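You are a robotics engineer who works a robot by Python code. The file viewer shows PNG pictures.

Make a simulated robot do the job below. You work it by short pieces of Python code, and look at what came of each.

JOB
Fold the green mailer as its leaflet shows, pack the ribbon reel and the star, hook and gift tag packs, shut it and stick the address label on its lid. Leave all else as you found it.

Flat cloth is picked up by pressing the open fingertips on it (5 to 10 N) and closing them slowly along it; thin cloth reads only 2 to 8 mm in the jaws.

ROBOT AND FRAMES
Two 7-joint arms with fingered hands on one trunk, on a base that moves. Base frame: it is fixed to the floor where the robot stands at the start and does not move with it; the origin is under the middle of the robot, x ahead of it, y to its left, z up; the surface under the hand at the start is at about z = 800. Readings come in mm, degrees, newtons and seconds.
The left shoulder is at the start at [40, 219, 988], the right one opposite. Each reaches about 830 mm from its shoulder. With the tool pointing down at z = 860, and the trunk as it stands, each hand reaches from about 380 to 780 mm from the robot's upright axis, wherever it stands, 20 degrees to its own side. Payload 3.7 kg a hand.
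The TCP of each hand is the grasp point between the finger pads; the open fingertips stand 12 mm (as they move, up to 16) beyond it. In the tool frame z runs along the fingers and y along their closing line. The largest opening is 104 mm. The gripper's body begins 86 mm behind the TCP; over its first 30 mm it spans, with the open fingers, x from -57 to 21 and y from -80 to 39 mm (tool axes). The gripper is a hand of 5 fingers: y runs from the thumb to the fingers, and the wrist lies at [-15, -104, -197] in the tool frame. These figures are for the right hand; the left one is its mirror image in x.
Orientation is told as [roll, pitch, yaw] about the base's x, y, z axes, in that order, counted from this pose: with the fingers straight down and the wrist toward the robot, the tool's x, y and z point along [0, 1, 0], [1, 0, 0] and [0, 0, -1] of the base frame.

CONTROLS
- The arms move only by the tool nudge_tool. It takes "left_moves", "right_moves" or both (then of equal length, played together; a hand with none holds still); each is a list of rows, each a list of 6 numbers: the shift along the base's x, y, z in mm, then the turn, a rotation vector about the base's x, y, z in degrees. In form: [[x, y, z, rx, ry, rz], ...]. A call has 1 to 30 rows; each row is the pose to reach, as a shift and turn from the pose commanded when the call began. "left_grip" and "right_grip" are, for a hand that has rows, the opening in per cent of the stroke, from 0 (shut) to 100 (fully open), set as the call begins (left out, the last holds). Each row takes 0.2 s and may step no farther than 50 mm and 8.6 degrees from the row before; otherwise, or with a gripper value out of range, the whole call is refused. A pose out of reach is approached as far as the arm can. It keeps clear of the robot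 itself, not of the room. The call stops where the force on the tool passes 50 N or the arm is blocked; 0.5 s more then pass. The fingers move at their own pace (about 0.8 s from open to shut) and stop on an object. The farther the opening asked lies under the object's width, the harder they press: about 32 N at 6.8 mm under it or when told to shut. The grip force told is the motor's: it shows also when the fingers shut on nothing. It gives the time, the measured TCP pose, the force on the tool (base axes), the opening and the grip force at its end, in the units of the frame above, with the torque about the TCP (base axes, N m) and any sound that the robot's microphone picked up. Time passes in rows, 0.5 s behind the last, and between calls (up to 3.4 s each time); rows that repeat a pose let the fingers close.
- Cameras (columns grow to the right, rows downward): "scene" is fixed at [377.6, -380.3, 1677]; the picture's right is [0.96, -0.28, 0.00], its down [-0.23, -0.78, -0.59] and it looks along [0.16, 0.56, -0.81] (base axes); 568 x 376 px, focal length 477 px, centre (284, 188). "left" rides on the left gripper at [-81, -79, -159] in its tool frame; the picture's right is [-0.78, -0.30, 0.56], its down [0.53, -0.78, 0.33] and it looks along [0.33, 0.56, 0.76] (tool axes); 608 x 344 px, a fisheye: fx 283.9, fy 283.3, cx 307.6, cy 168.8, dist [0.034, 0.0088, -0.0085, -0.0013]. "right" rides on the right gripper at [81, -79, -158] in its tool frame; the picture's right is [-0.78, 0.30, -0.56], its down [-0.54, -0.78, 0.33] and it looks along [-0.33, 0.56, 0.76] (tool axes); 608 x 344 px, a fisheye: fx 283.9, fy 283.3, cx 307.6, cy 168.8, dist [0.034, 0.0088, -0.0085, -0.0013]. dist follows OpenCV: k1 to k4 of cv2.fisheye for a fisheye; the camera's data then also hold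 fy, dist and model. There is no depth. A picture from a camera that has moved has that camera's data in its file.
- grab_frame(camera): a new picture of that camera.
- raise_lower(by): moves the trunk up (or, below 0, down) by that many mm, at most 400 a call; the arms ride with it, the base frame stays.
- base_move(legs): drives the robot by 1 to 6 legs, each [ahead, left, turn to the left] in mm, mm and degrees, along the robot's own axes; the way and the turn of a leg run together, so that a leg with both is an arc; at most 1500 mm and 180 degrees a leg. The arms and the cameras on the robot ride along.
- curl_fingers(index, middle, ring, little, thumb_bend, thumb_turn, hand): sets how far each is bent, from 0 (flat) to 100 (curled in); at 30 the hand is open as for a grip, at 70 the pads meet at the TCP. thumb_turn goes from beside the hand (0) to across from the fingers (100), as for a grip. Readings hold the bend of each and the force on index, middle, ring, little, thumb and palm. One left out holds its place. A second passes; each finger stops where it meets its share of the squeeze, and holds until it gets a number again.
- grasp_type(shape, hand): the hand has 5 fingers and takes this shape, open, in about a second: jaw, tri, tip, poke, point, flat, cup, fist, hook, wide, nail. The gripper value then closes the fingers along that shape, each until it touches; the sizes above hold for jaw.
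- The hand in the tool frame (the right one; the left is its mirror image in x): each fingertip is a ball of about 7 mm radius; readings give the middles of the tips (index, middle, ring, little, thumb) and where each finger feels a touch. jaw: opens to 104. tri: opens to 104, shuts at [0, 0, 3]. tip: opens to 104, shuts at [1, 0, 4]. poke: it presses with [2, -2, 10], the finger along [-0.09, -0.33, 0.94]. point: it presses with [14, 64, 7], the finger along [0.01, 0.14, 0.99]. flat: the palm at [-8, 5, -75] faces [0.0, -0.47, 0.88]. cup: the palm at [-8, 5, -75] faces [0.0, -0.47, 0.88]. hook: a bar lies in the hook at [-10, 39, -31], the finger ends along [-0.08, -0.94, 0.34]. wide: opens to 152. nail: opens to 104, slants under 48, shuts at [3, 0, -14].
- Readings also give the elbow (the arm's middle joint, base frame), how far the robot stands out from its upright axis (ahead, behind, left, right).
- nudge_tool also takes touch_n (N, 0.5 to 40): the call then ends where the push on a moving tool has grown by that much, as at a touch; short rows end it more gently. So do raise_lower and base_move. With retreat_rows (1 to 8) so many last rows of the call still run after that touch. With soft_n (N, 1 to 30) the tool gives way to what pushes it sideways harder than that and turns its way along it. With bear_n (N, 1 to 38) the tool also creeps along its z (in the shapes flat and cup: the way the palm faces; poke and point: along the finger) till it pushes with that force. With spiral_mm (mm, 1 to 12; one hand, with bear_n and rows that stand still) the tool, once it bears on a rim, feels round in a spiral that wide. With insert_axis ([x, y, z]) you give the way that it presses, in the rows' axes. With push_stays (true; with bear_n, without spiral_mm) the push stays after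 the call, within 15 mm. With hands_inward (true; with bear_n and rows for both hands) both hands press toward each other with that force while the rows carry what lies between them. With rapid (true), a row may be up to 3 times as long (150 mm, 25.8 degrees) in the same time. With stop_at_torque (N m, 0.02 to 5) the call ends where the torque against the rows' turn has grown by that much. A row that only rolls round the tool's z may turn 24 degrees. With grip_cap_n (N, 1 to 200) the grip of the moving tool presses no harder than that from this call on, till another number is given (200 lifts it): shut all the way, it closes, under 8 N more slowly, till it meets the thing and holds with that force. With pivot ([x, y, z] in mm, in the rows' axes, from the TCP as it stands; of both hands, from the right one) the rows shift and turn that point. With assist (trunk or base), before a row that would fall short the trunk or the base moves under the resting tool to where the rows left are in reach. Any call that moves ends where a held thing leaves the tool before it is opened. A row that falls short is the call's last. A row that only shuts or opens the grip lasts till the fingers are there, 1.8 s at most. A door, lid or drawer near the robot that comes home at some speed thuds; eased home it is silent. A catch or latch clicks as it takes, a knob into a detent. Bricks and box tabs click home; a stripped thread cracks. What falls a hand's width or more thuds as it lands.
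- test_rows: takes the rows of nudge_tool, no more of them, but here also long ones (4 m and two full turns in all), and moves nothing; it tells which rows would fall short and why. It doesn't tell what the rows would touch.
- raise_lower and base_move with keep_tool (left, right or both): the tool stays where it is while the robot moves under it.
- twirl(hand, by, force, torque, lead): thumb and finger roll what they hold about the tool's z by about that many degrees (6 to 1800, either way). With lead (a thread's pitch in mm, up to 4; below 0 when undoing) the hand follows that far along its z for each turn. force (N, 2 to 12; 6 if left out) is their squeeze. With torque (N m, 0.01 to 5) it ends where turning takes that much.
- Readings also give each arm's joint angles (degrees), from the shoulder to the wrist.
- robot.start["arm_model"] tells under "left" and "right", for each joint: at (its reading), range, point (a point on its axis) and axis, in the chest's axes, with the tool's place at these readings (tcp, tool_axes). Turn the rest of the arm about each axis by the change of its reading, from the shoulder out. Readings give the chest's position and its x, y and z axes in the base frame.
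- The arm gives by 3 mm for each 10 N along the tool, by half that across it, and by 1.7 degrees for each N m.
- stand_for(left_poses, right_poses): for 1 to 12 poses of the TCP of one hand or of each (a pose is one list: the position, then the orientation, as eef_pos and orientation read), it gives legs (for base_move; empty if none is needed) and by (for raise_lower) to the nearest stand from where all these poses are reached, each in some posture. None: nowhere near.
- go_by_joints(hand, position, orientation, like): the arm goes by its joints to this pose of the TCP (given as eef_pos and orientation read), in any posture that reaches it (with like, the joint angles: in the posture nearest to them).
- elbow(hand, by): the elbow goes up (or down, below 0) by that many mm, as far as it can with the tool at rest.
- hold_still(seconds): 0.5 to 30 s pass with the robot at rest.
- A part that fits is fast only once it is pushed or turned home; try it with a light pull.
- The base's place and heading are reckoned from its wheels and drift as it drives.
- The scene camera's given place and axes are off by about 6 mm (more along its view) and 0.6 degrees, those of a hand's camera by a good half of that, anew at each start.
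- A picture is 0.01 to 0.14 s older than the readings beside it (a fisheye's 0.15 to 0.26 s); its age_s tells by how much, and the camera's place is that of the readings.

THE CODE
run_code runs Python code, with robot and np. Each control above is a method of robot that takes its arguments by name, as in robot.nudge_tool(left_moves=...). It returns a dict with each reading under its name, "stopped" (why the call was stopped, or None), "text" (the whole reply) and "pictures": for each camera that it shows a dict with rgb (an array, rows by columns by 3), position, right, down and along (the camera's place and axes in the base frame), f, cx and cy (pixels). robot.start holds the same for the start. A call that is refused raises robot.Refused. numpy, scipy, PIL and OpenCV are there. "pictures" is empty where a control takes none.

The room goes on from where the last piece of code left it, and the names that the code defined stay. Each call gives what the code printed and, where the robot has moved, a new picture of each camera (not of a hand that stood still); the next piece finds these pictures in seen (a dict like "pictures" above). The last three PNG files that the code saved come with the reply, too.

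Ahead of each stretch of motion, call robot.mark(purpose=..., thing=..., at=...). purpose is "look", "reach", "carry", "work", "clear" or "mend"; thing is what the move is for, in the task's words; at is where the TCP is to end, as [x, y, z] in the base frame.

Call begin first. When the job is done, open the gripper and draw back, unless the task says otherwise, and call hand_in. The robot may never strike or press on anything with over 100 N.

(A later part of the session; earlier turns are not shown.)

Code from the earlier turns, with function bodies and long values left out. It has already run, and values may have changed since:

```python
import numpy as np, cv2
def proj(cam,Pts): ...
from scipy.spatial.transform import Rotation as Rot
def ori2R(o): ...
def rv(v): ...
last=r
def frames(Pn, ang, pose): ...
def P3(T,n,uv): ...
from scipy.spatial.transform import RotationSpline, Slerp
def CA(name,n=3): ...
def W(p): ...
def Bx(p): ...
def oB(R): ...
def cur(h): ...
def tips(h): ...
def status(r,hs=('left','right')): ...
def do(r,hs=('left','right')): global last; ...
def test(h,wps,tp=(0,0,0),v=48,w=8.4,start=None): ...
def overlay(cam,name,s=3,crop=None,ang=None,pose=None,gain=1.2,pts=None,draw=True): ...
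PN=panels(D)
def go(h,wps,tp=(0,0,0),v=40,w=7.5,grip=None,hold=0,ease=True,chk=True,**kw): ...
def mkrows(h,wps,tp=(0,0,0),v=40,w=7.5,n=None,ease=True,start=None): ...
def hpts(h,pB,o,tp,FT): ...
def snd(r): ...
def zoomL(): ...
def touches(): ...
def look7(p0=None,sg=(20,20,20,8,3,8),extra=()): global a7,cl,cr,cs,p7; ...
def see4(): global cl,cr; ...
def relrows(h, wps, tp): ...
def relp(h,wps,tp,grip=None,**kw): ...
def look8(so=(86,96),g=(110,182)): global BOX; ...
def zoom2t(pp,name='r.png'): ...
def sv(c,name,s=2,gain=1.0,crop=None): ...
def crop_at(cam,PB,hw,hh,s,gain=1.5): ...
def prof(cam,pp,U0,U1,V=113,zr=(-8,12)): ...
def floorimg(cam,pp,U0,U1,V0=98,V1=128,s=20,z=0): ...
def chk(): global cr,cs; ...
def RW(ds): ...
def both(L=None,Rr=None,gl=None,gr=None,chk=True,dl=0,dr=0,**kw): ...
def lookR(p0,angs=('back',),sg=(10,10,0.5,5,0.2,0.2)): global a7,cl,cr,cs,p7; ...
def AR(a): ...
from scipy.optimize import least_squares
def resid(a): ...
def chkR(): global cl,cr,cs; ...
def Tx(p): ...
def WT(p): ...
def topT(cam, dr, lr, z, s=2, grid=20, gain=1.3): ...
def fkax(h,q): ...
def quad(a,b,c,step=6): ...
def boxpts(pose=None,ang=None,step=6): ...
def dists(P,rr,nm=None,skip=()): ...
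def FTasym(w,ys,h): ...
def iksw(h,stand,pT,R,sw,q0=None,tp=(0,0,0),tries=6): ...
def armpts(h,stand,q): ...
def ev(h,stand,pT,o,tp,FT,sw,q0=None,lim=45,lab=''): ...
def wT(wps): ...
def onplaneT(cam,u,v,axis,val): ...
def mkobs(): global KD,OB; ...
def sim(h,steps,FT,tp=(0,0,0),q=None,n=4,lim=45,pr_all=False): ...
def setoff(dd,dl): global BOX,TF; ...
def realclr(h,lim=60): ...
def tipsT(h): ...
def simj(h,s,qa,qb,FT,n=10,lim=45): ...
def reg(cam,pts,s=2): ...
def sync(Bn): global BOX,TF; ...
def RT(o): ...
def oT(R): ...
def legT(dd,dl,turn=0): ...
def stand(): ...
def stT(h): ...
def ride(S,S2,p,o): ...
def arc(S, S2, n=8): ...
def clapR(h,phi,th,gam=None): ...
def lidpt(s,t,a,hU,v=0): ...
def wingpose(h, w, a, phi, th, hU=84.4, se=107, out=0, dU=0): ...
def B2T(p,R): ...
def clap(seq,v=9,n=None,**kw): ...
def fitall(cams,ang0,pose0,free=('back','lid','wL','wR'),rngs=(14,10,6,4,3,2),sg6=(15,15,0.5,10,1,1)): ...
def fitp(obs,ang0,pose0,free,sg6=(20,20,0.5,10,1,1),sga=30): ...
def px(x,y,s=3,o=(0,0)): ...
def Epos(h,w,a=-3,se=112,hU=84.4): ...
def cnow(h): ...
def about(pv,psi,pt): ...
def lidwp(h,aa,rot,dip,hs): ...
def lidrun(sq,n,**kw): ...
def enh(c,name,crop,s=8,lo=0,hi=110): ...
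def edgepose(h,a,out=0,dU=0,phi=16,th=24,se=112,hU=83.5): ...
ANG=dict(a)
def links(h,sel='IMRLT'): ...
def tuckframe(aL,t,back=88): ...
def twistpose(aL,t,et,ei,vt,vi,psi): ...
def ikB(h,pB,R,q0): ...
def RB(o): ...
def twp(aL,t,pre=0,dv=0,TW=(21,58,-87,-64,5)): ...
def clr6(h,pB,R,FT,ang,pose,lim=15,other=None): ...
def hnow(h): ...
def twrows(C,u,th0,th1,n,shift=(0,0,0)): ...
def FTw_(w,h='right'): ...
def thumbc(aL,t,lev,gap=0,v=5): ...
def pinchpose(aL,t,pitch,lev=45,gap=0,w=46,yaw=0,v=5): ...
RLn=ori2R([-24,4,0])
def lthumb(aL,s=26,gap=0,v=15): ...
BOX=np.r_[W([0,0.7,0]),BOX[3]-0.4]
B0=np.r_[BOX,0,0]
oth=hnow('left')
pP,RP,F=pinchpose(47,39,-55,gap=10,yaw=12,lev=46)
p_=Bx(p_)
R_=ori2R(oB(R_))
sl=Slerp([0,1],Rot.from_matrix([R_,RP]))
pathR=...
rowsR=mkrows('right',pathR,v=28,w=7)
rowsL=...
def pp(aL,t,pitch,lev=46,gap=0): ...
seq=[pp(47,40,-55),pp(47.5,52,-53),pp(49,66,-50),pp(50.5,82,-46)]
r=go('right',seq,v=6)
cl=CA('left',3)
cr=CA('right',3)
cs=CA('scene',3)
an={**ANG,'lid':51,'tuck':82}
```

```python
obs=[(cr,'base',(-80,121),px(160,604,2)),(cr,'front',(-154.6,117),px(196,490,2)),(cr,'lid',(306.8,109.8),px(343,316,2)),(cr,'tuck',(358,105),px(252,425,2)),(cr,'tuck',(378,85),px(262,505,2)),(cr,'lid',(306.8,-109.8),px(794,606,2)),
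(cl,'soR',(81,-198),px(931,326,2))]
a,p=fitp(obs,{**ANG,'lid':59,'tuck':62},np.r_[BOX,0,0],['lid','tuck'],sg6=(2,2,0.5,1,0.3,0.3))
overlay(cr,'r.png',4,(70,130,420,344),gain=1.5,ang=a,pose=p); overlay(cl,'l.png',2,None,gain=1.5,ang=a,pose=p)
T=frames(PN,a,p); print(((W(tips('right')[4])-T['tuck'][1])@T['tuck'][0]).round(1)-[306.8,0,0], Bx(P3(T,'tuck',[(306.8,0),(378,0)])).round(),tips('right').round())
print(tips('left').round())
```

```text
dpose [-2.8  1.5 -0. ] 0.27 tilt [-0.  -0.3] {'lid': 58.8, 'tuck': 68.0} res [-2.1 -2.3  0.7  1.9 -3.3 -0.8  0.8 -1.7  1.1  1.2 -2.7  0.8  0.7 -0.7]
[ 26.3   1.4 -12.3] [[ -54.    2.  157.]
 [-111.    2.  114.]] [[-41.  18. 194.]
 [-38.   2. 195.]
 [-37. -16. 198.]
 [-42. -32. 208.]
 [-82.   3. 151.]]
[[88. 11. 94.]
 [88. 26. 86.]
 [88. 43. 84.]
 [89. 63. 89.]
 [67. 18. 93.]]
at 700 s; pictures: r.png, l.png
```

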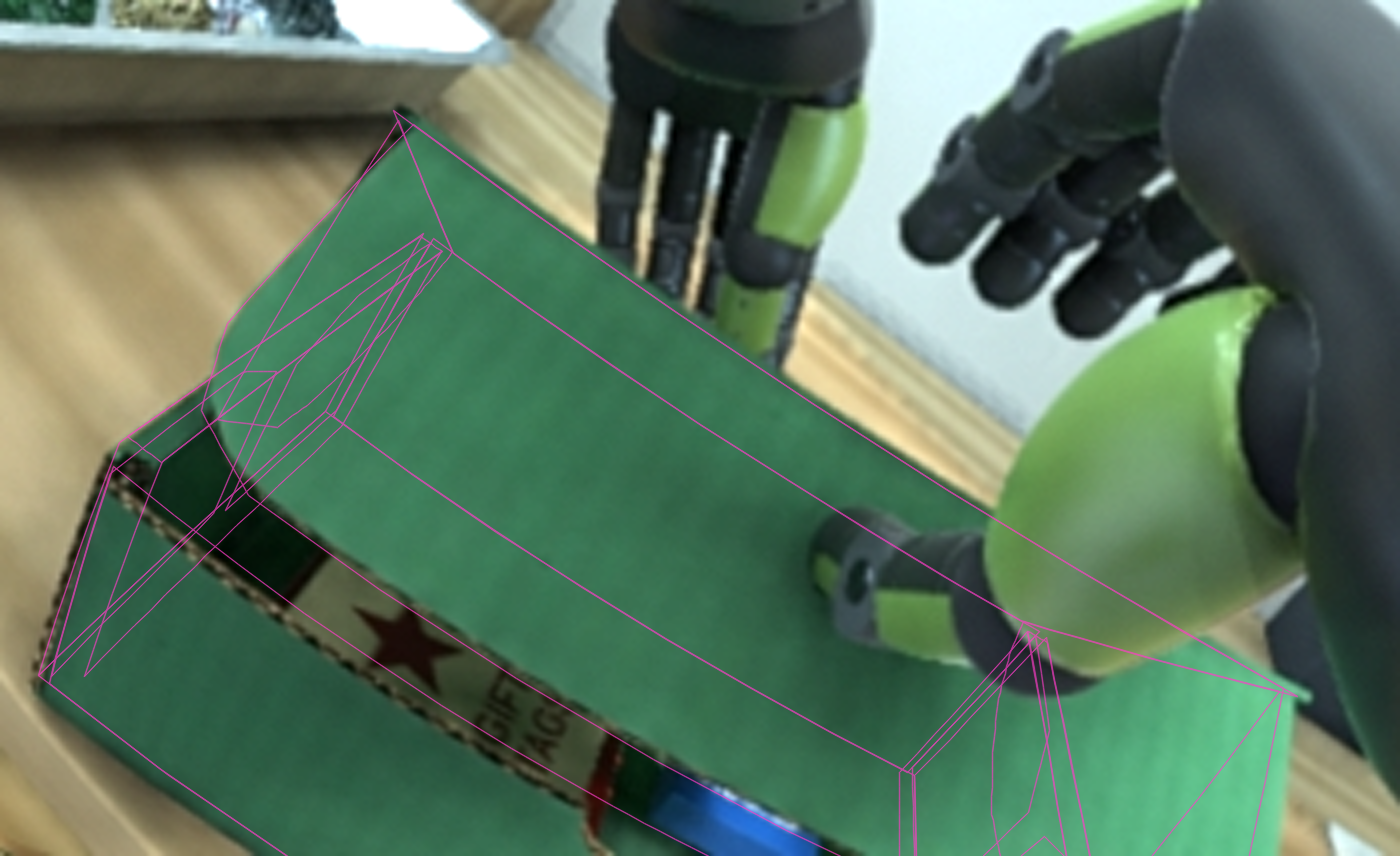

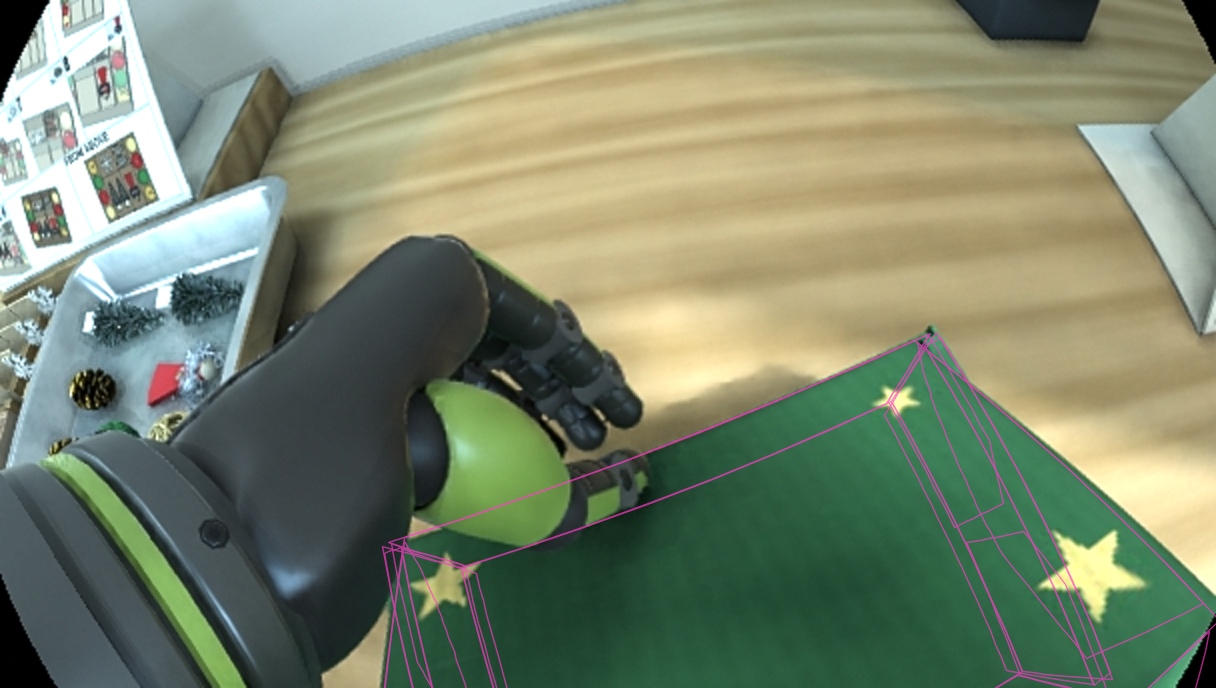

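```python
BOX=np.r_[W([-2,1,0]),BOX[3]]; ANG.update(lid=58.8,tuck=66); B0=np.r_[BOX,0,0]
print(thumbc(58.4,66,26,v=3),tips('right')[4])
def pp(aL,t,pitch,lev=26,gap=0,v=3): 
    x=pinchpose(aL,t,pitch,lev=lev,gap=gap,yaw=12,v=v); return (x[0],x[1])
seq=[pp(58,73,-45,gap=-0.5),pp(57.5,82,-43,gap=-1),pp(57,92,-41,gap=-1.5)]
r=go('right',seq,v=2.5); status(last,('left',)); touches(); snd(r)
cl=CA('left',3); cr=CA('right',3); cs=CA('scene',3)
an={**ANG,'lid':58,'tuck':90}
overlay(cr,'r.png',4,(70,130,420,344),gain=1.5,ang=an); overlay(cl,'l.png',2,None,gain=1.5,ang=an); sv(cs,'s.png',4,1.3,(70,0,300,200))
```

```text
[-78.5   3.  150.6] [-80.4   2.3 150.8]
t 701.8 stopped: None | chest z 1199.1 base [-28.9, 145.9, 25.1]
  right tcpB [-47.7   5.7 166.5] oB [  0.1 -41.   12.1] FB [-1.1  0.7  1.6] w 43.7 ff [0.0, 0.1, 0.1, 0.0, 1.8, 0.0] q [ 26  15 -61 123 -23 -64  50] elb [-383. -283.  124.]
  >> left_still pressing with 4
  >> left_touch [None, None, None, None, [5.4, -12.7, 10.8]]
  >> right_touch [None, None, None, None, [4.4, -32.2, 11.8]]
  >> right joints allow a turn about the tool's z of [40.0, -90.0]
t 701.8 stopped: None | chest z 1199.1 base [-28.9, 145.9, 25.1]
  left tcpB [80.7 15.7 94.3] oB [-24.    3.7   0.4] FB [ 1.4 -0.5  3.4] w 5.3 ff [0.0, 0.0, 0.0, 0.0, 4.1, 0.1] q [ 50  35 -57  97  37 -67  74] elb [-166.  357.  235.]
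  >> left_still pressing with 4
  >> left_touch [None, None, None, None, [5.4, -12.7, 10.8]]
  >> right_touch [None, None, None, None, [4.4, -32.2, 11.8]]
  >> right joints allow a turn about the tool's z of [40.0, -90.0]
left touch [None, None, None, None, [67.3, 16.1, 83.0]]
right touch [None, None, None, None, [-64.8, 6.6, 136.4]]
SOUND: [] []
at 702 s; pictures: scene, right, r.png, l.png, s.png
```

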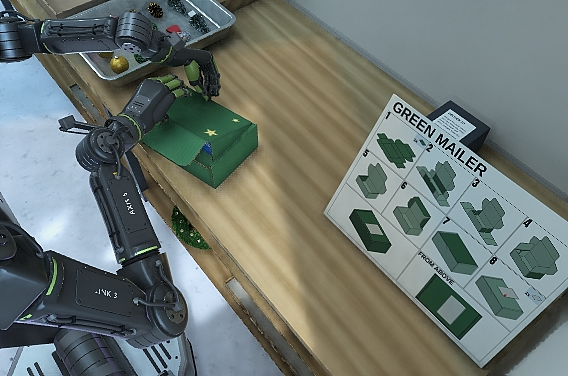

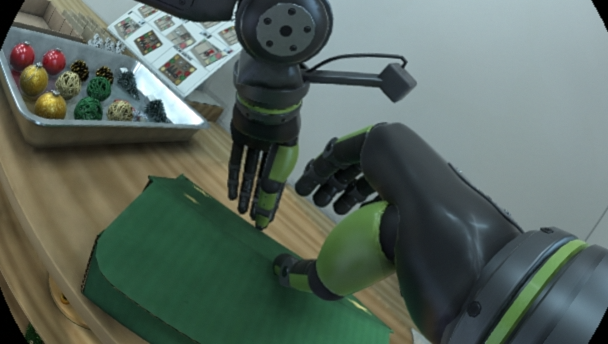

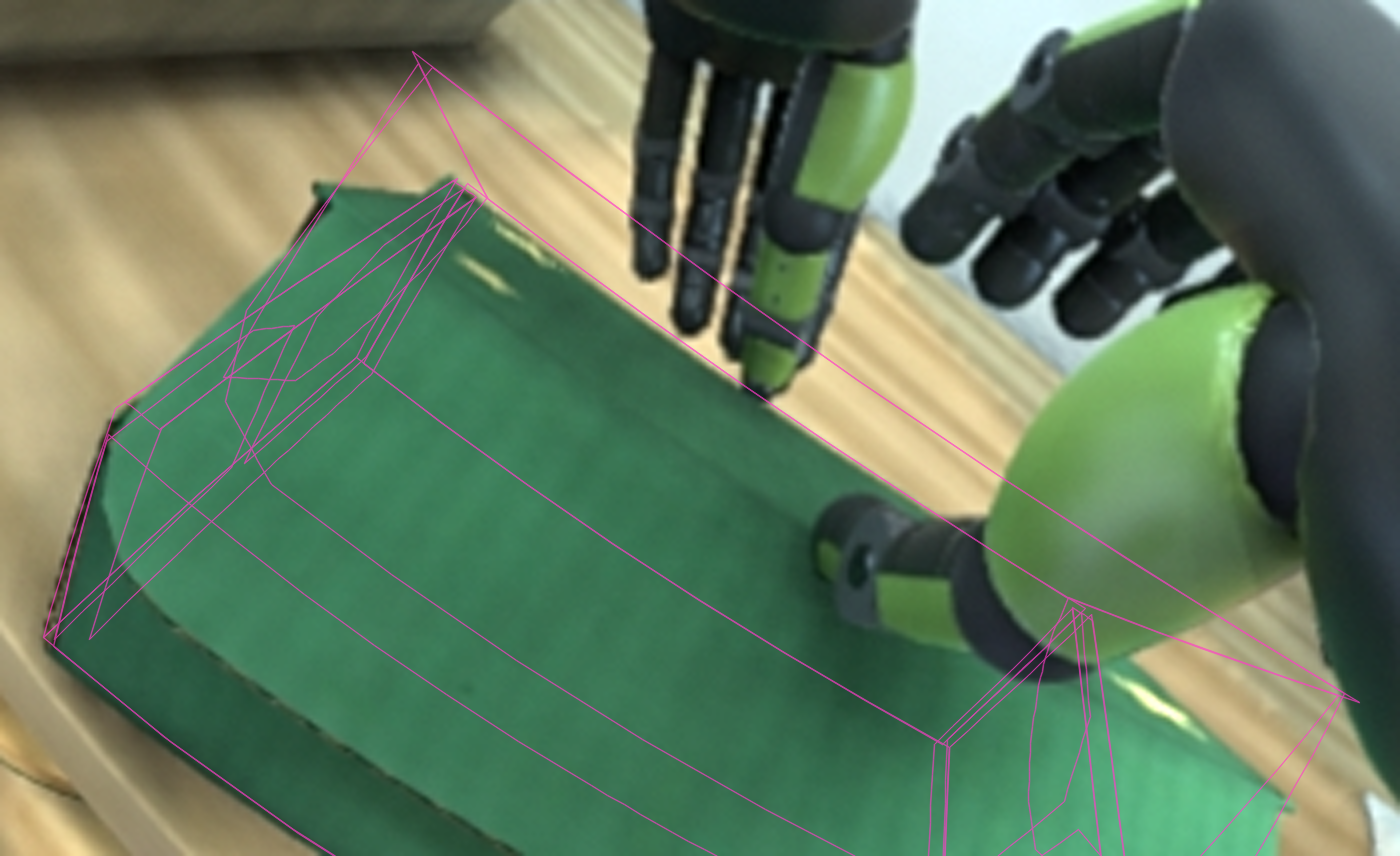

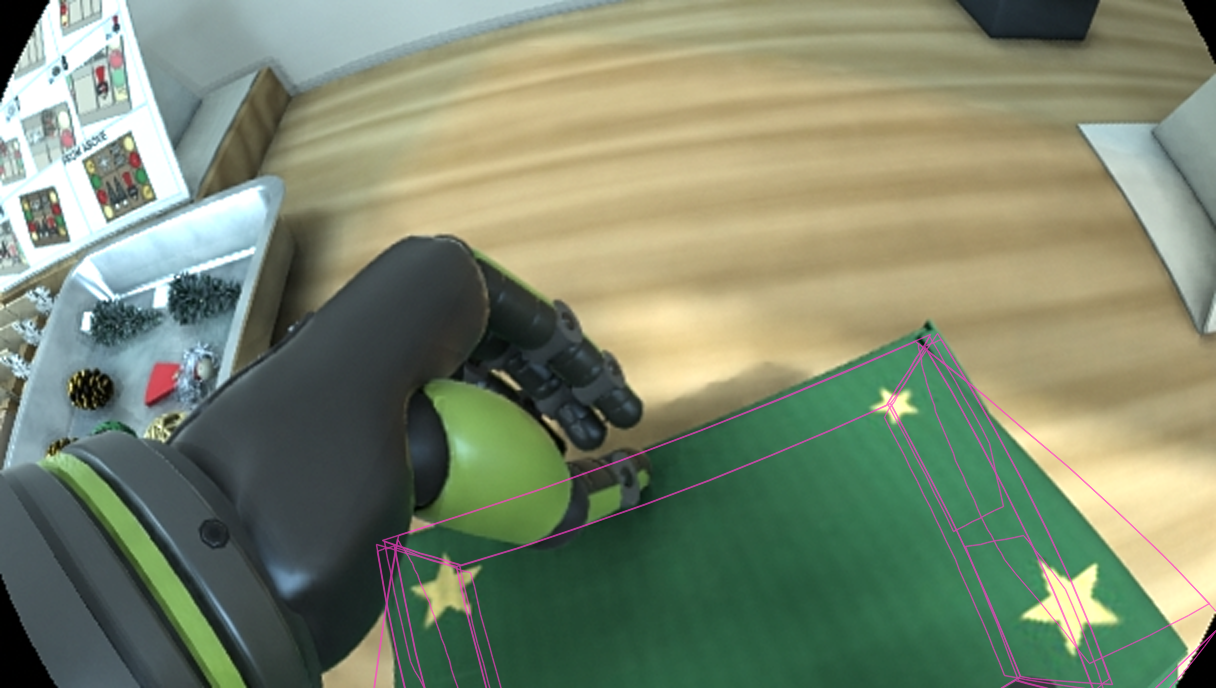

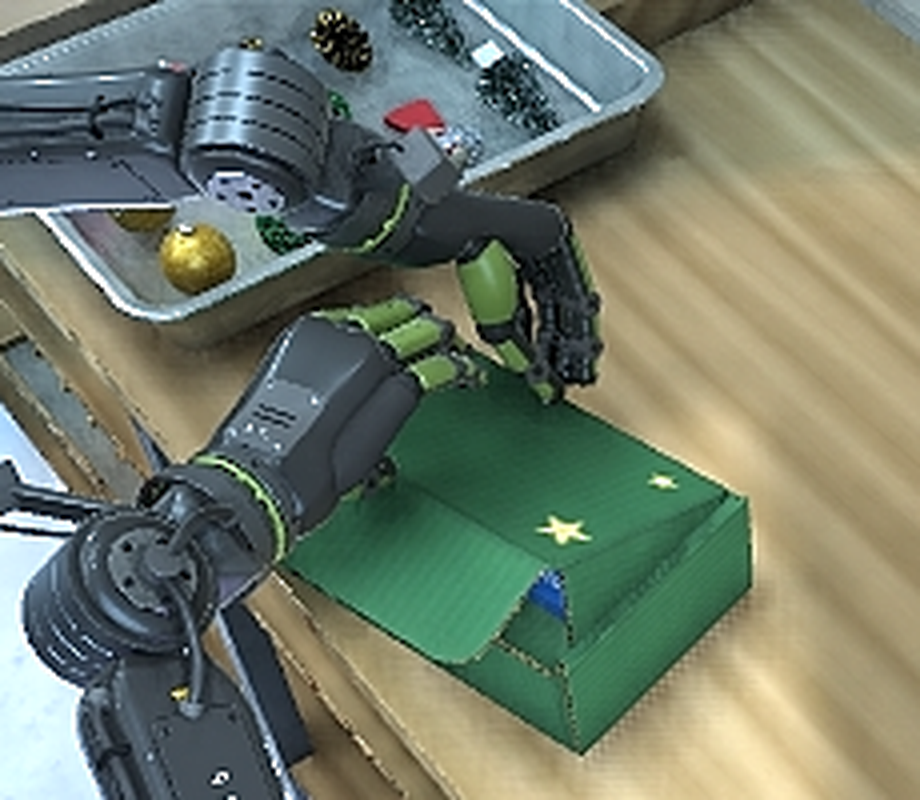

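```python
BOX=np.r_[W([2.5,-0.5,0]),BOX[3]]; B0=np.r_[BOX,0,0]
FTl=np.array(last['left_fingertips']); tl=tips('left')[4]; print(tl)
RLs=ori2R([-20,14,0])
pathL=[(tl+[6,0,7],ori2R([-23,6,0])),(np.array([92,12,94.]),ori2R([-22,10,0])),(np.array([93,10,68.]),RLs)]
qL=np.array(last['left_joint angles'])
for (x,R),l_ in zip(pathL,(64,56,50)):
    pB=x-R@FTl[4]; qL,e,pts,ds=ikB('left',pB,R,qL); print(qL.round(),e.round(),clr6('left',pB,R,FTl,{**ANG,'lid':l_},B0,12),{k:v for k,v in ds.items() if v[0]<60})
oth=hpts('left',pB,R,(0,0,0),FTl)
q=np.array(last['right_joint angles'])
for aL,t,pitch,lev,gap in((49,39,-30,59,12),(49,39,-30,59,0),(51,65,-30,59,0),(53,85,-30,59,0),(55,104,-31,59,0),(62,104,-28,51,0),(69,102,-22,41,0)):
    pB,R,F=pinchpose(aL,t,pitch,lev=lev,gap=gap,yaw=10,w=64,v=2); q,e,pts,ds=ikB('right',pB,R,q); an={**ANG,'lid':aL+0.4,'tuck':t}
    T=frames(PN,an,BOX); fl=((W(pB+F[:2]@R.T)-T['lid'][1])@T['lid'][0]).round()-[155,0,0]
    print(aL,t,pB.round(),q.round(),'e%.0f'%e,'th',(pB+R@F[4]).round(),'idx',fl.tolist(),clr6('right',pB,R,F,an,B0,10,oth))
```

```text
[67.  14.7 92.5]
[ 53.  34. -57.  94.  41. -68.  71.] 0.0 {'back': (11, 'R3', [167, 41]), 'lid': (7, 'T3', [170, 15])} {'box': (44, 'wr')}
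[ 56.  30. -57.  85.  46. -69.  66.] 0.0 {'lid': (11, 'T3', [153, 12])} {'box': (11, 'wr')}
[ 56.  28. -58.  78.  48. -69.  63.] 0.0 {'back': (2, 'T3', [156, 13]), 'lid': (3, 'T3', [149, 14])} {'box': (-3, 'wr')}
49 39 [-61.   8. 225.] [ 37.   6. -56. 127.  -7. -89.  40.] e0 th [-95.   2. 201.] idx [[186.0, 20.0, -54.0], [183.0, 3.0, -56.0]] {}
49 39 [-62.   8. 213.] [ 35.   7. -57. 127.  -8. -87.  41.] e0 th [-95.   2. 189.] idx [[178.0, 20.0, -45.0], [176.0, 3.0, -47.0]] {'tuck': (0, 'T3', [366, 2])}
51 65 [-64.   8. 180.] [ 31.  10. -59. 125. -12. -82.  43.] e0 th [-97.   2. 156.] idx [[158.0, 20.0, -24.0], [155.0, 3.0, -25.0]] {'tuck': (0, 'T3', [366, 2])}
53 85 [-57.   8. 155.] [ 30.  11. -60. 122. -13. -77.  45.] e0 th [-90.   2. 132.] idx [[136.0, 20.0, -14.0], [134.0, 3.0, -16.0]] {'lid': (4, 'I3', [291, 20]), 'tuck': (0, 'T3', [366, 2])}
55 104 [-44.   8. 137.] [ 29.  12. -60. 118. -15. -71.  47.] e0 th [-77.   2. 113.] idx [[116.0, 20.0, -11.0], [113.0, 3.0, -13.0]] {'lid': (1, 'I3', [271, 20]), 'tuck': (0, 'T3', [366, 2])}
62 104 [-44.   8. 124.] [ 29.  11. -60. 117. -13. -72.  46.] e0 th [-78.   2. 101.] idx [[106.0, 20.0, -12.0], [103.0, 4.0, -14.0]] {'lid': (2, 'I3', [261, 20]), 'tuck': (0, 'T3', [358, 2])}
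69 102 [-44.   8. 111.] [ 31.  10. -59. 114.  -7. -76.  44.] e0 th [-80.   2.  93.] idx [[96.0, 21.0, -10.0], [93.0, 4.0, -11.0]] {'front': (9, 'T3', [-170, 2]), 'lid': (0, 'I3', [251, 21]), 'tuck': (0, 'T3', [348, 2])}
at 702 s; pictures: none, as the robot has not moved
```

```python
print(list(KD), KD['box'].data.min(0).round(),KD['box'].data.max(0).round())
F=FTw_(64); FTr=np.array(last['right_fingertips'])
pP,RP,F=pinchpose(50,39,-30,lev=59,gap=14,yaw=10,w=64,v=2)
p_,R_=cur('right'); p_=Bx(p_); R_=ori2R(oB(R_)); sl=Slerp([0,1],Rot.from_matrix([R_,RP]))
pathR=[(p_+[8,0,14],R_),(p_+[13,1,36],sl(0.2).as_matrix()),(p_+[8,2,58],sl(0.6).as_matrix()),(pP,RP)]
rowsR=mkrows('right',pathR,v=9); rowsL=mkrows('left',pathL,FTl[4],v=7); print(len(rowsR),len(rowsL))
robot.mark(purpose='mend',thing='mailer tuck flap',at=W(pP).round().tolist())
r=both(rowsL,rowsR,gr=42,dr=1); touches(); snd(r)
cl=CA('left',3); cr=CA('right',3); cs=CA('scene',3)
ANG.update(lid=51,tuck=39)
overlay(cr,'r.png',4,(70,130,420,344),gain=1.5); overlay(cl,'l.png',2,None,gain=1.5); sv(cs,'s.png',4,1.3,(70,0,300,200))
```

```text
['leaf', 'strut', 'block', 'label', 'wall', 'box', 'tray'] [  27. -177.    3.] [232.  88. 302.]
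11 10
t 704.8 stopped: None | chest z 1198.9 base [-28.9, 145.8, 25.1]
  left tcpB [104.2  10.8  65.8] oB [-19.9  14.1   0. ] FB [-0.2 -0.4  0.3] w 4.5 ff [0.0, 0.0, 0.1, 0.1, 0.0, 0.0] q [ 56  28 -58  79  48 -70  64] elb [-144.  316.  243.]
  right tcpB [-63.6   9.1 223.6] oB [  0.3 -30.5  10. ] FB [-0.8  0.3  0.1] w 63.2 ff [0.0, 0.0, 0.1, 0.1, 0.0, 0.1] q [ 37   6 -57 128  -8 -89  41] elb [-323. -249.  148.]
  >> left joints allow a turn about the tool's z of [90.0, -80.0]
  >> right joints allow a turn about the tool's z of [40.0, -260.0]
SOUND: [] []
at 705 s; pictures: scene, right, left, r.png, l.png, s.png
```

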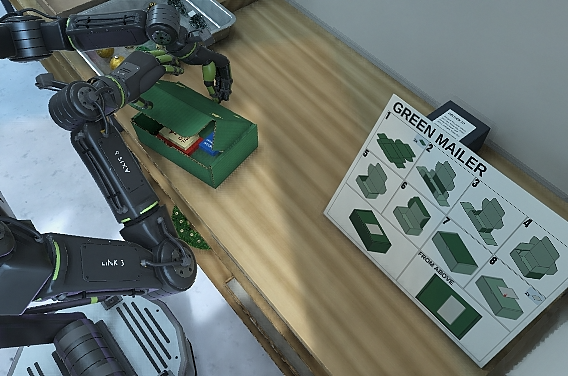

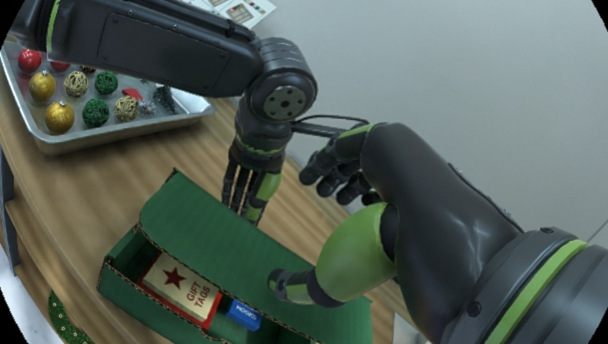

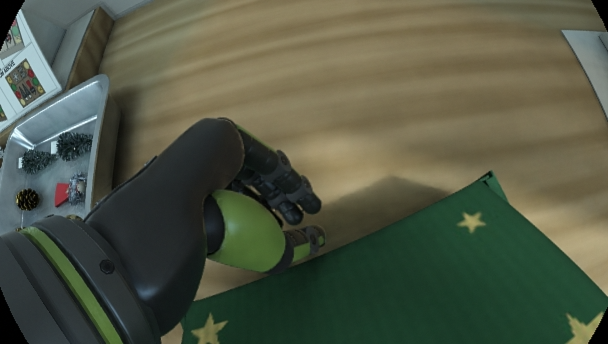

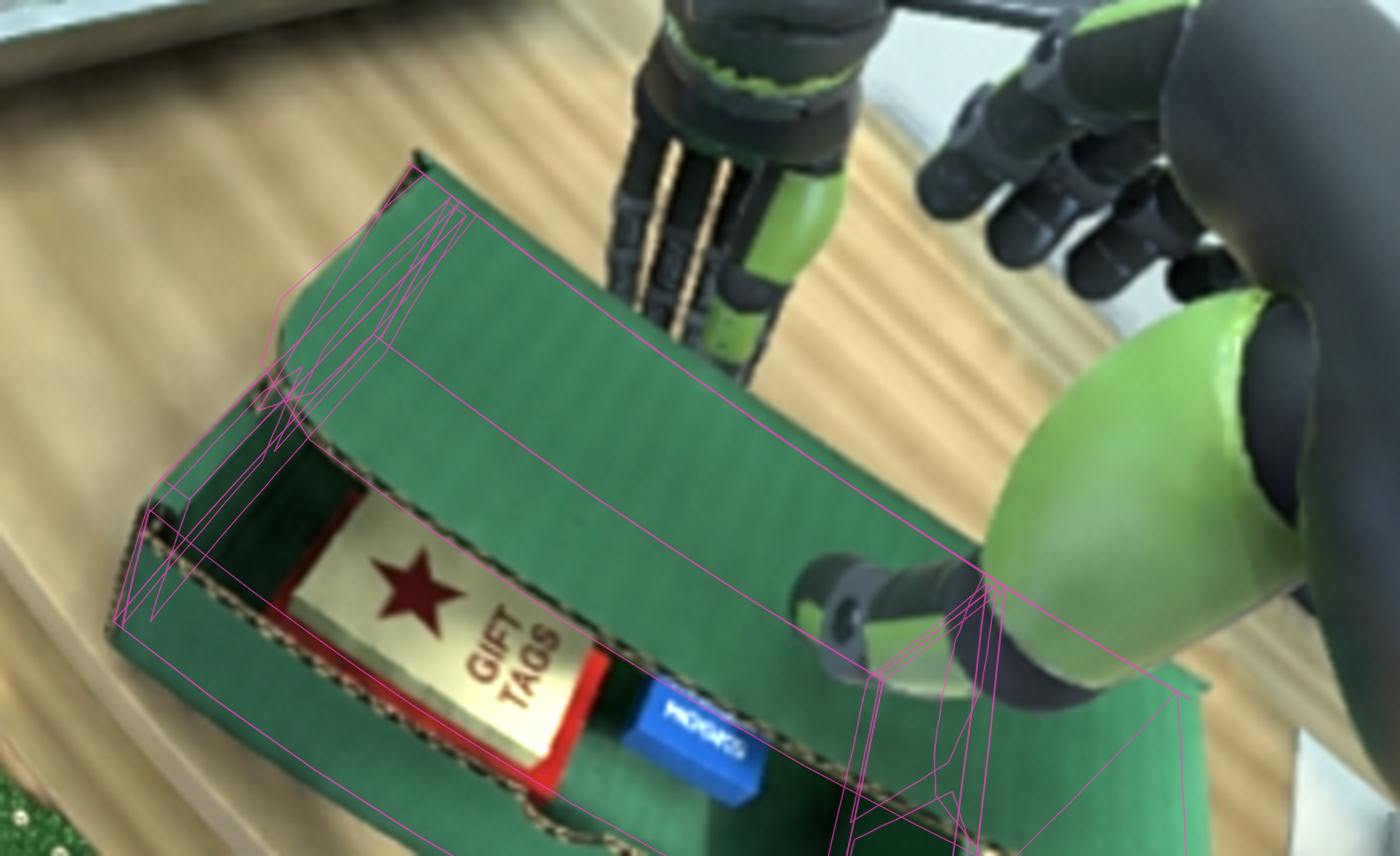

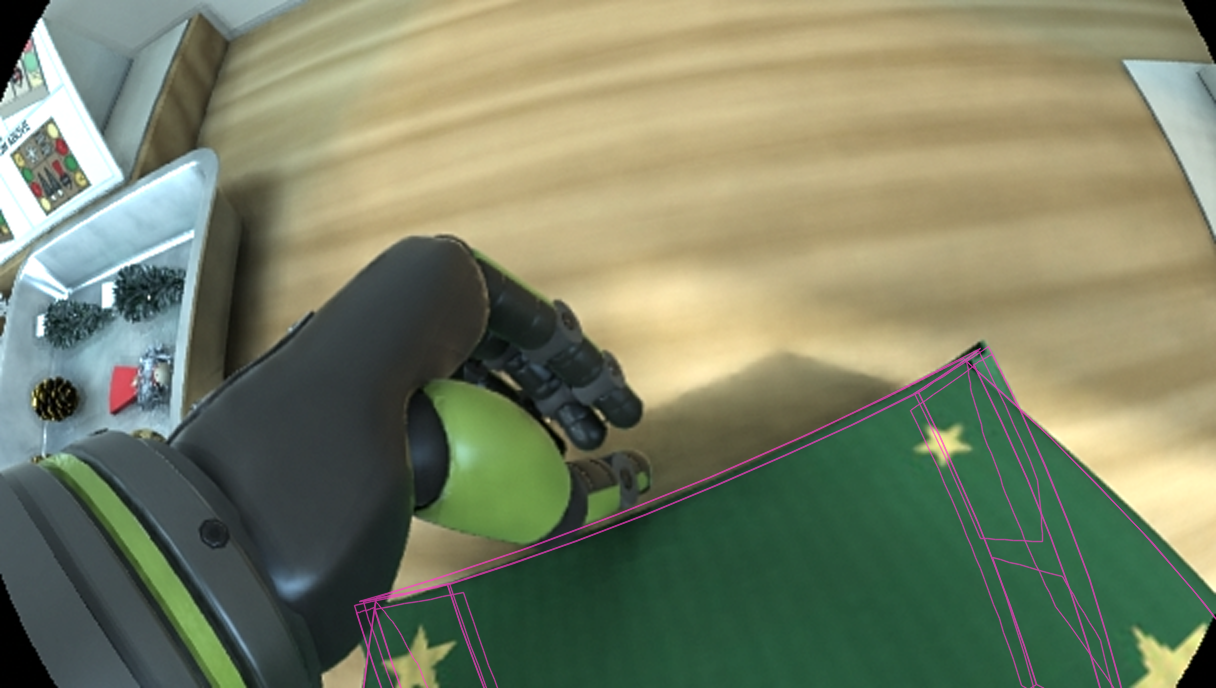

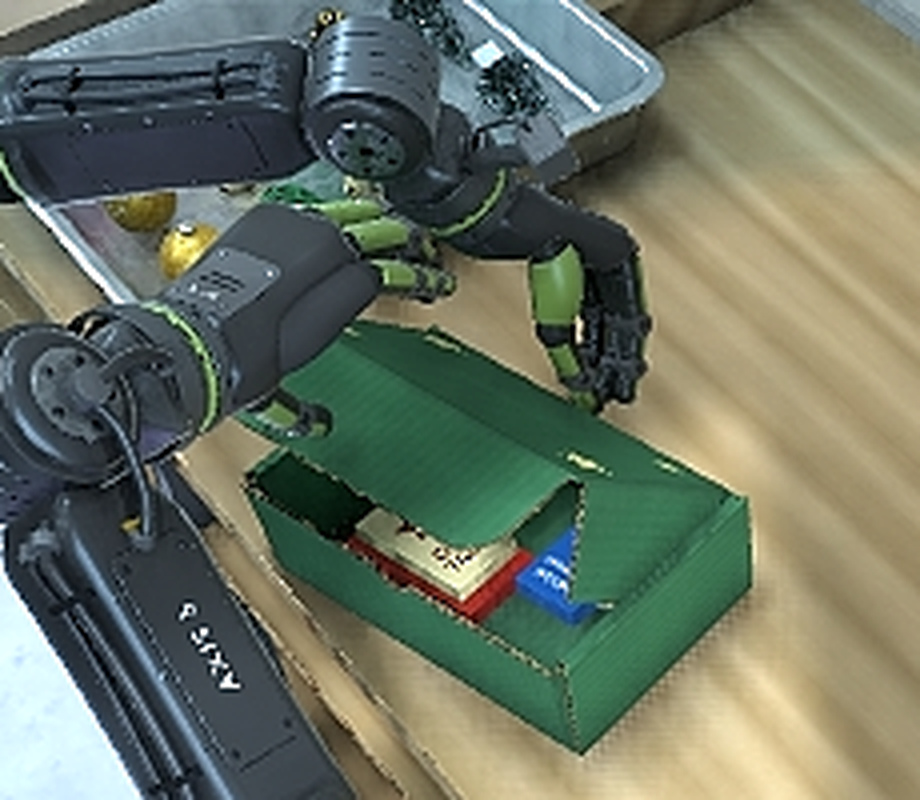

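```python
def pp(aL,t,pitch=-30,lev=60,gap=0,v=0): 
    x=pinchpose(aL,t,pitch,lev=lev,gap=gap,yaw=10,w=64,v=v); return (x[0],x[1])
seq=[pp(50,41,lev=59),pp(51,55),pp(52.5,70)]
rowsR=mkrows('right',seq,v=7); rowsL=RW([[-1.5,0,0],[-3,0,0]])
robot.mark(purpose='work',thing='mailer tuck flap',at=W(pp(55,104)[0]).round().tolist())
r=both(rowsL,rowsR); touches(); snd(r)
def look(an):
    global cl,cr,cs
    cl=CA('left',3); cr=CA('right',3); cs=CA('scene',3); an={**ANG,**an}
    overlay(cr,'r.png',4,(70,110,420,344),gain=1.5,ang=an); overlay(cl,'l.png',2,None,gain=1.5,ang=an); sv(cs,'s.png',5,1.3,(110,40,280,200))
look({'lid':53,'tuck':70})
```

```text
t 707.1 stopped: None | chest z 1198.9 base [-28.9, 145.8, 25.1]
  left tcpB [100.2  10.4  66.5] oB [-20.   14.    0.2] FB [ 0.1  0.1 -0.1] w 4.5 ff [0.0, 0.0, 0.0, 0.0, 0.1, 0.0] q [ 56  28 -58  80  47 -70  64] elb [-144.  316.  241.]
  right tcpB [-63.2   6.1 169.9] oB [ -0.  -29.7   9.6] FB [-1.2 -0.3  1.2] w 67.0 ff [0.0, 0.0, 0.1, 0.0, 1.4, 0.0] q [ 30  10 -60 125 -12 -81  44] elb [-355. -262.  132.]
  >> right_touch [None, None, None, None, [-5.9, -45.0, 11.2]]
  >> left joints allow a turn about the tool's z of [90.0, -80.0]
  >> right joints allow a turn about the tool's z of [40.0, -270.0]
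right touch [None, None, None, None, [-95.3, -5.3, 137.8]]
SOUND: [] []
at 707 s; pictures: scene, right, left, r.png, l.png, s.png
```

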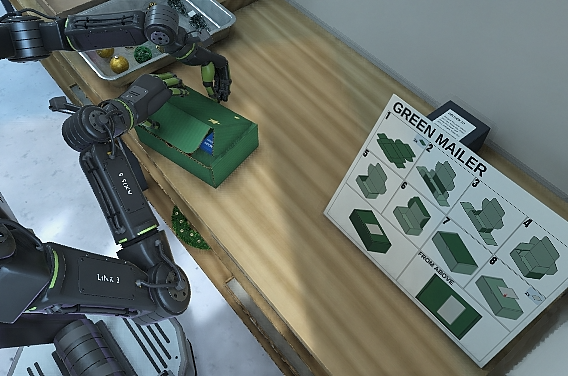

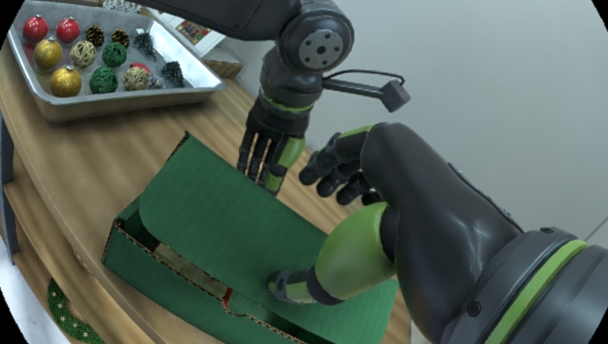

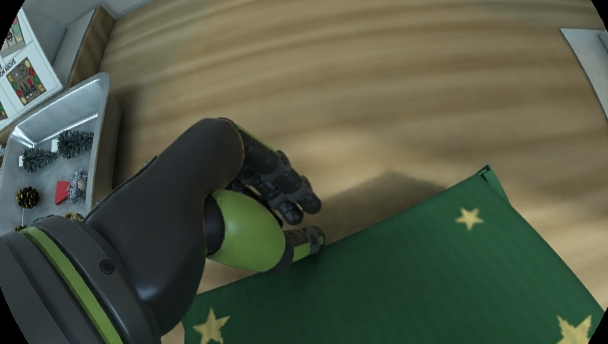

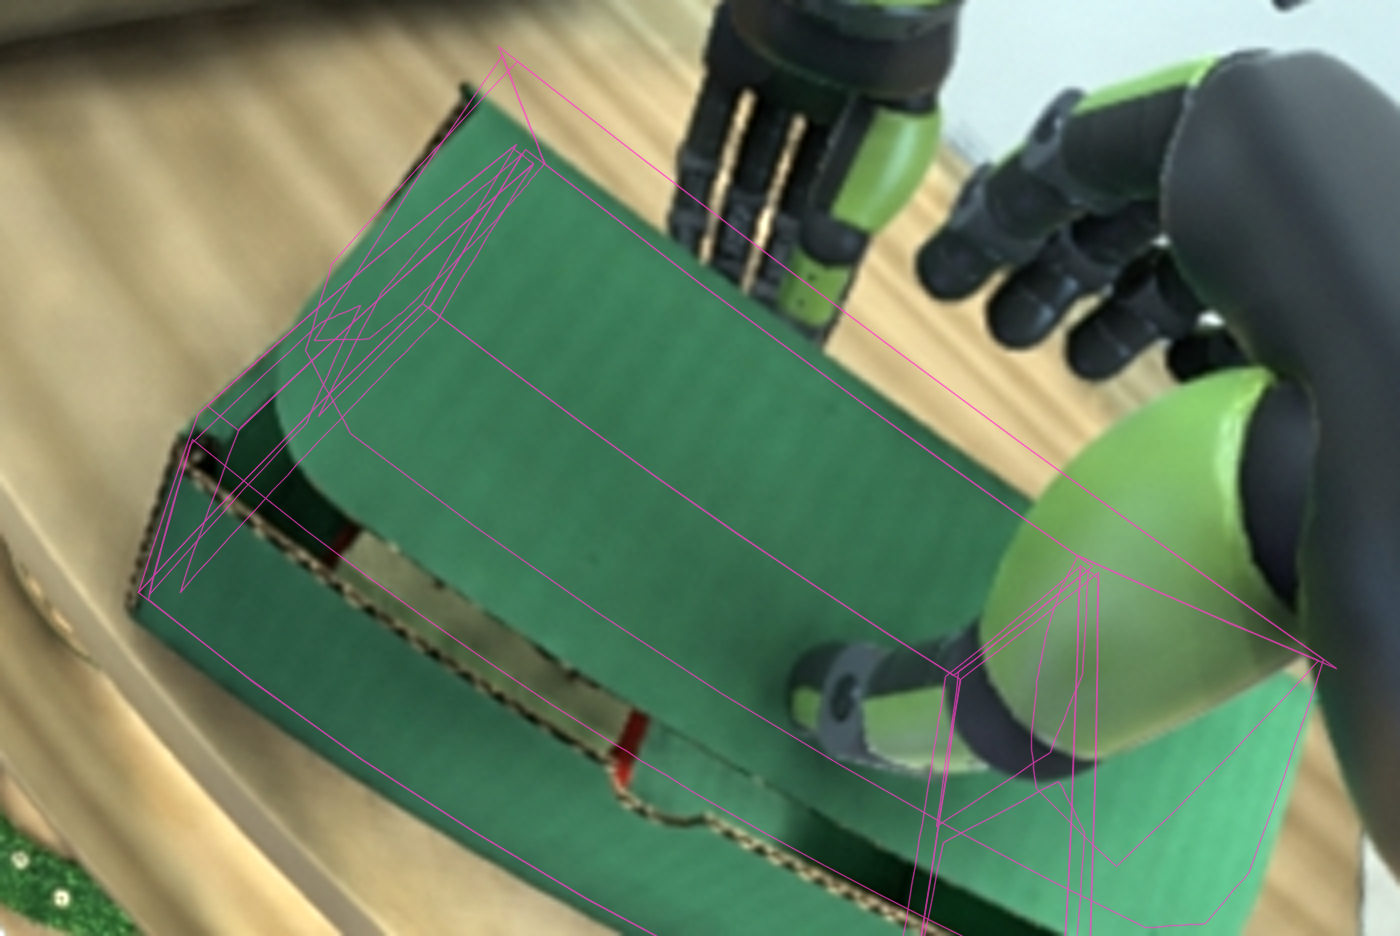

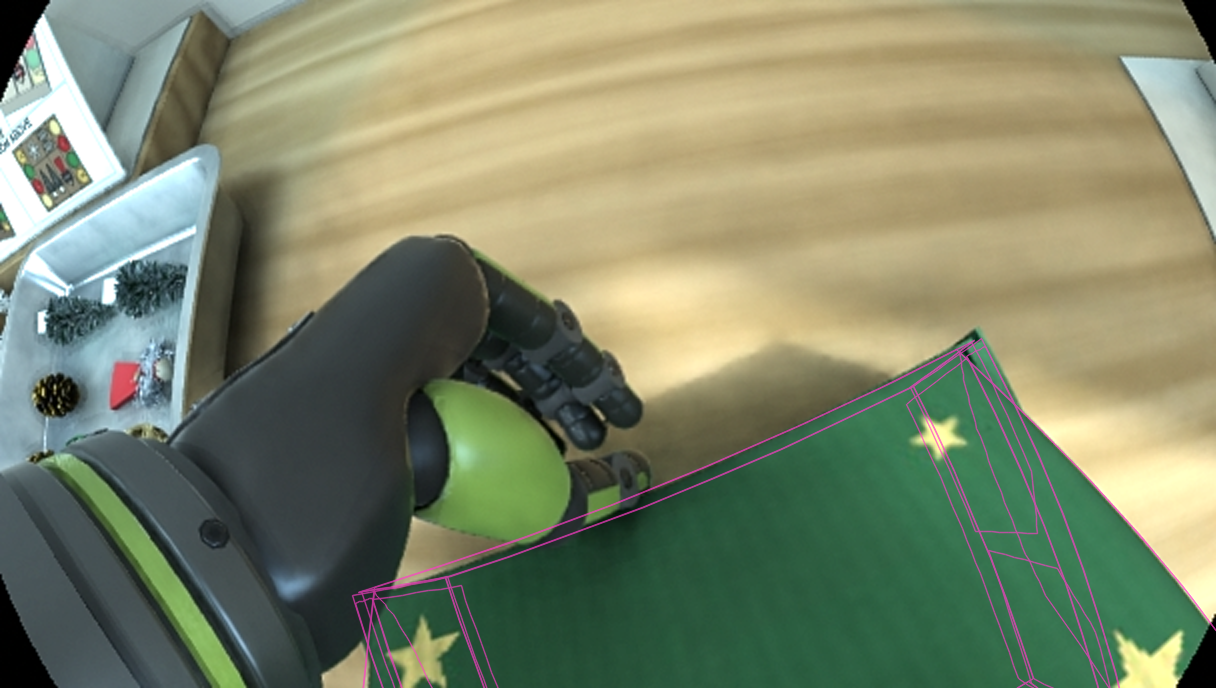

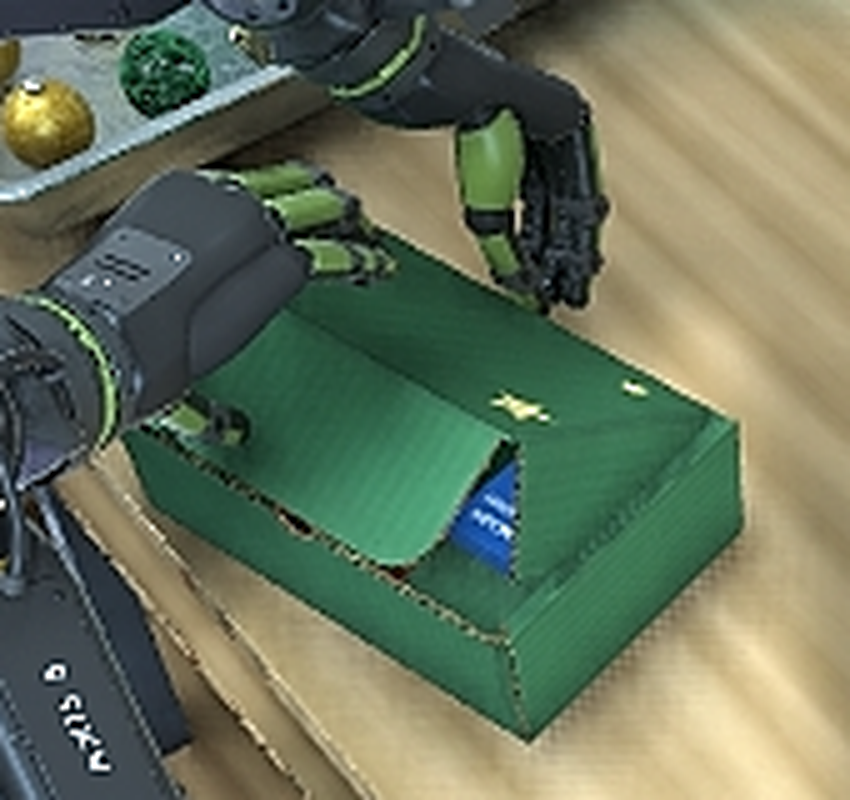

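```python
oR=(70,110)
def fitlt(pl,pt,a0,t0):
    global a,p
    obs=[(cr,'lid',(307.5,109.8),px(*pl,4,oR)),(cr,'tuck',(378,85),px(*pt,4,oR))]
    def res(z):
        T=frames(PN,{**ANG,'lid':z[0],'tuck':z[1]},BOX); o=[(proj(c,P3(T,n,[uv]))[0]-np.array(x)) for c,n,uv,x in obs]
        L=(W(tips('right')[4])-T['tuck'][1])@T['tuck'][0]; return np.r_[np.concatenate(o),(L[2]+10.3)]
    s=least_squares(res,[a0,t0]); T=frames(PN,{**ANG,'lid':s.x[0],'tuck':s.x[1]},BOX)
    print('lid,tuck',s.x.round(1),'res',s.fun.round(1),'thumb',((W(tips('right')[4])-T['tuck'][1])@T['tuck'][0]).round(1)-[306.8,0,0],'tip',Bx(P3(T,'tuck',[(378,0)]))[0].round(1))
    return s.x
x=fitlt((466,92),(320,497),56,64)
overlay(cr,'r.png',4,(70,110,420,344),gain=1.5,ang={**ANG,'lid':x[0],'tuck':x[1]})
```

```text
lid,tuck [57.2 62.1] res [-1.7  0.2 -1.9 -3.2 -1.5] thumb [ 48.1   0.  -11.8] tip [-111.2    0.   125.7]
at 707 s; pictures: r.png
```

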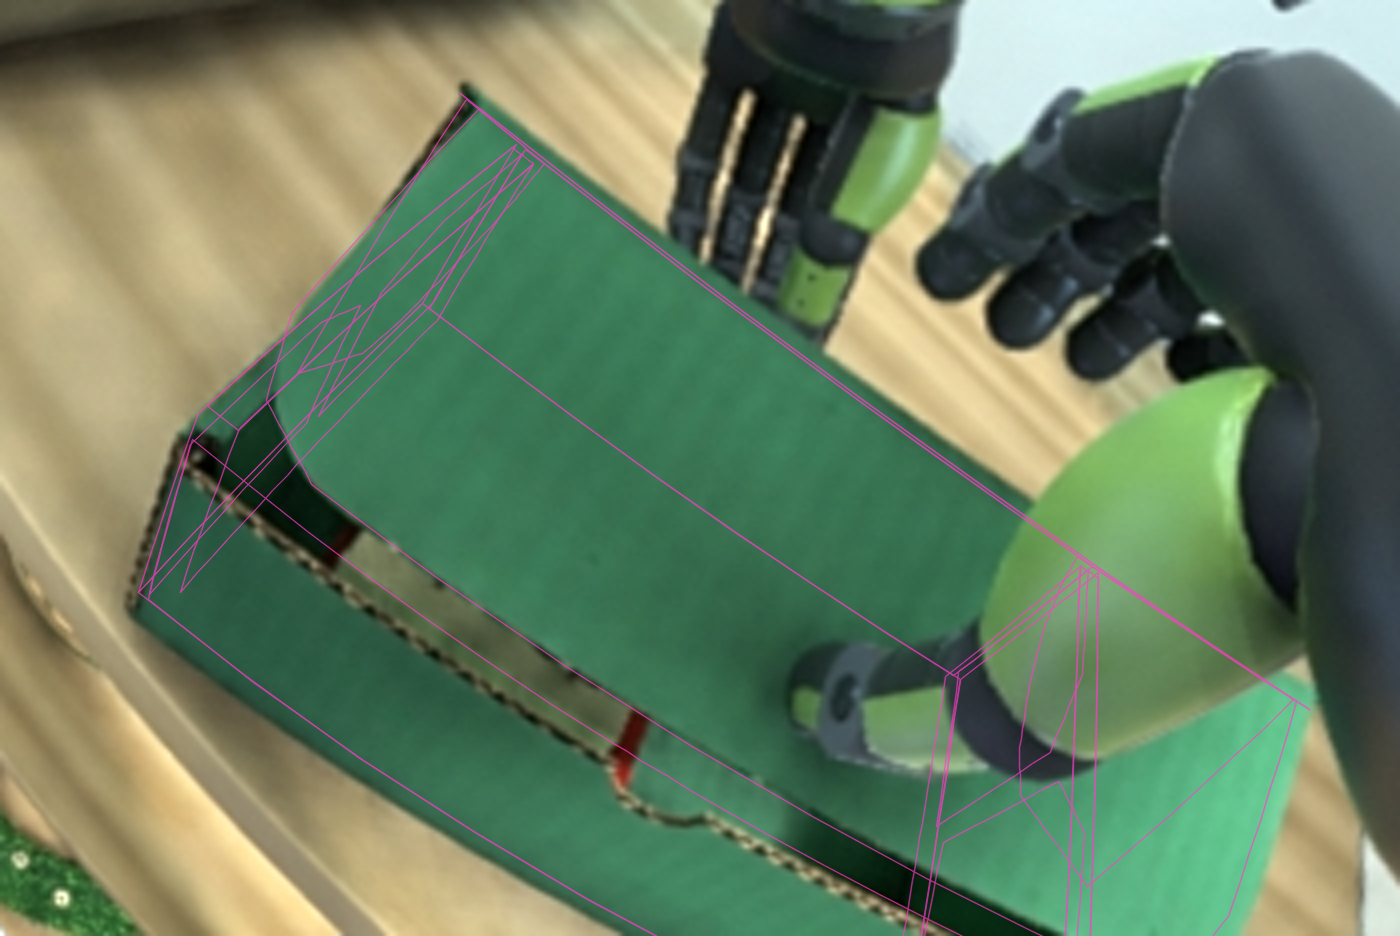

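```python
F=np.array(last['right_fingertips'])
def ppr(aL,t,pitch,lev,gap=0,v=0):
    R=ori2R([0,pitch,10]); return (thumbc(aL,t,lev,gap,v)-R@F[4],R)
print(thumbc(56.8,62.5,48.5,1),tips('right')[4])
seq=[ppr(57,72,-30,48.5,0.5),ppr(57.3,85,-30,47.5,0)]
r=go('right',seq,v=4); status(last,('left',)); touches()
look({'lid':57.7,'tuck':85})
```

```text
[-96.8   5.  146.5] [-96.7   0.  147.3]
t 708.9 stopped: None | chest z 1199.3 base [-28.9, 145.8, 25.1]
  right tcpB [-54.6   6.4 149.9] oB [ -0.3 -29.8  10.2] FB [-3.  -0.9  1.8] w 64.0 ff [0.0, 0.0, 0.1, 0.0, 3.3, 0.0] q [ 30  12 -61 122 -13 -76  46] elb [-360. -268.  131.]
  >> left_touch [None, None, None, None, [0.2, -21.1, -3.5]]
  >> right_touch [None, None, None, None, [-4.7, -43.4, 10.6]]
  >> right joints allow a turn about the tool's z of [40.0, -280.0]
t 708.9 stopped: None | chest z 1199.3 base [-28.9, 145.8, 25.1]
  left tcpB [100.4  10.3  66.5] oB [-20.   14.    0.2] FB [1.3 0.1 0.7] w 6.1 ff [0.0, 0.1, 0.0, 0.0, 1.5, 0.1] q [ 56  28 -58  80  47 -70  64] elb [-144.  319.  242.]
  >> left_touch [None, None, None, None, [0.2, -21.1, -3.5]]
  >> right_touch [None, None, None, None, [-4.7, -43.4, 10.6]]
  >> right joints allow a turn about the tool's z of [40.0, -280.0]
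left touch [None, None, None, None, [80.7, 11.6, 74.7]]
right touch [None, None, None, None, [-85.7, -4.0, 119.1]]
at 709 s; pictures: scene, right, r.png, l.png, s.png
```

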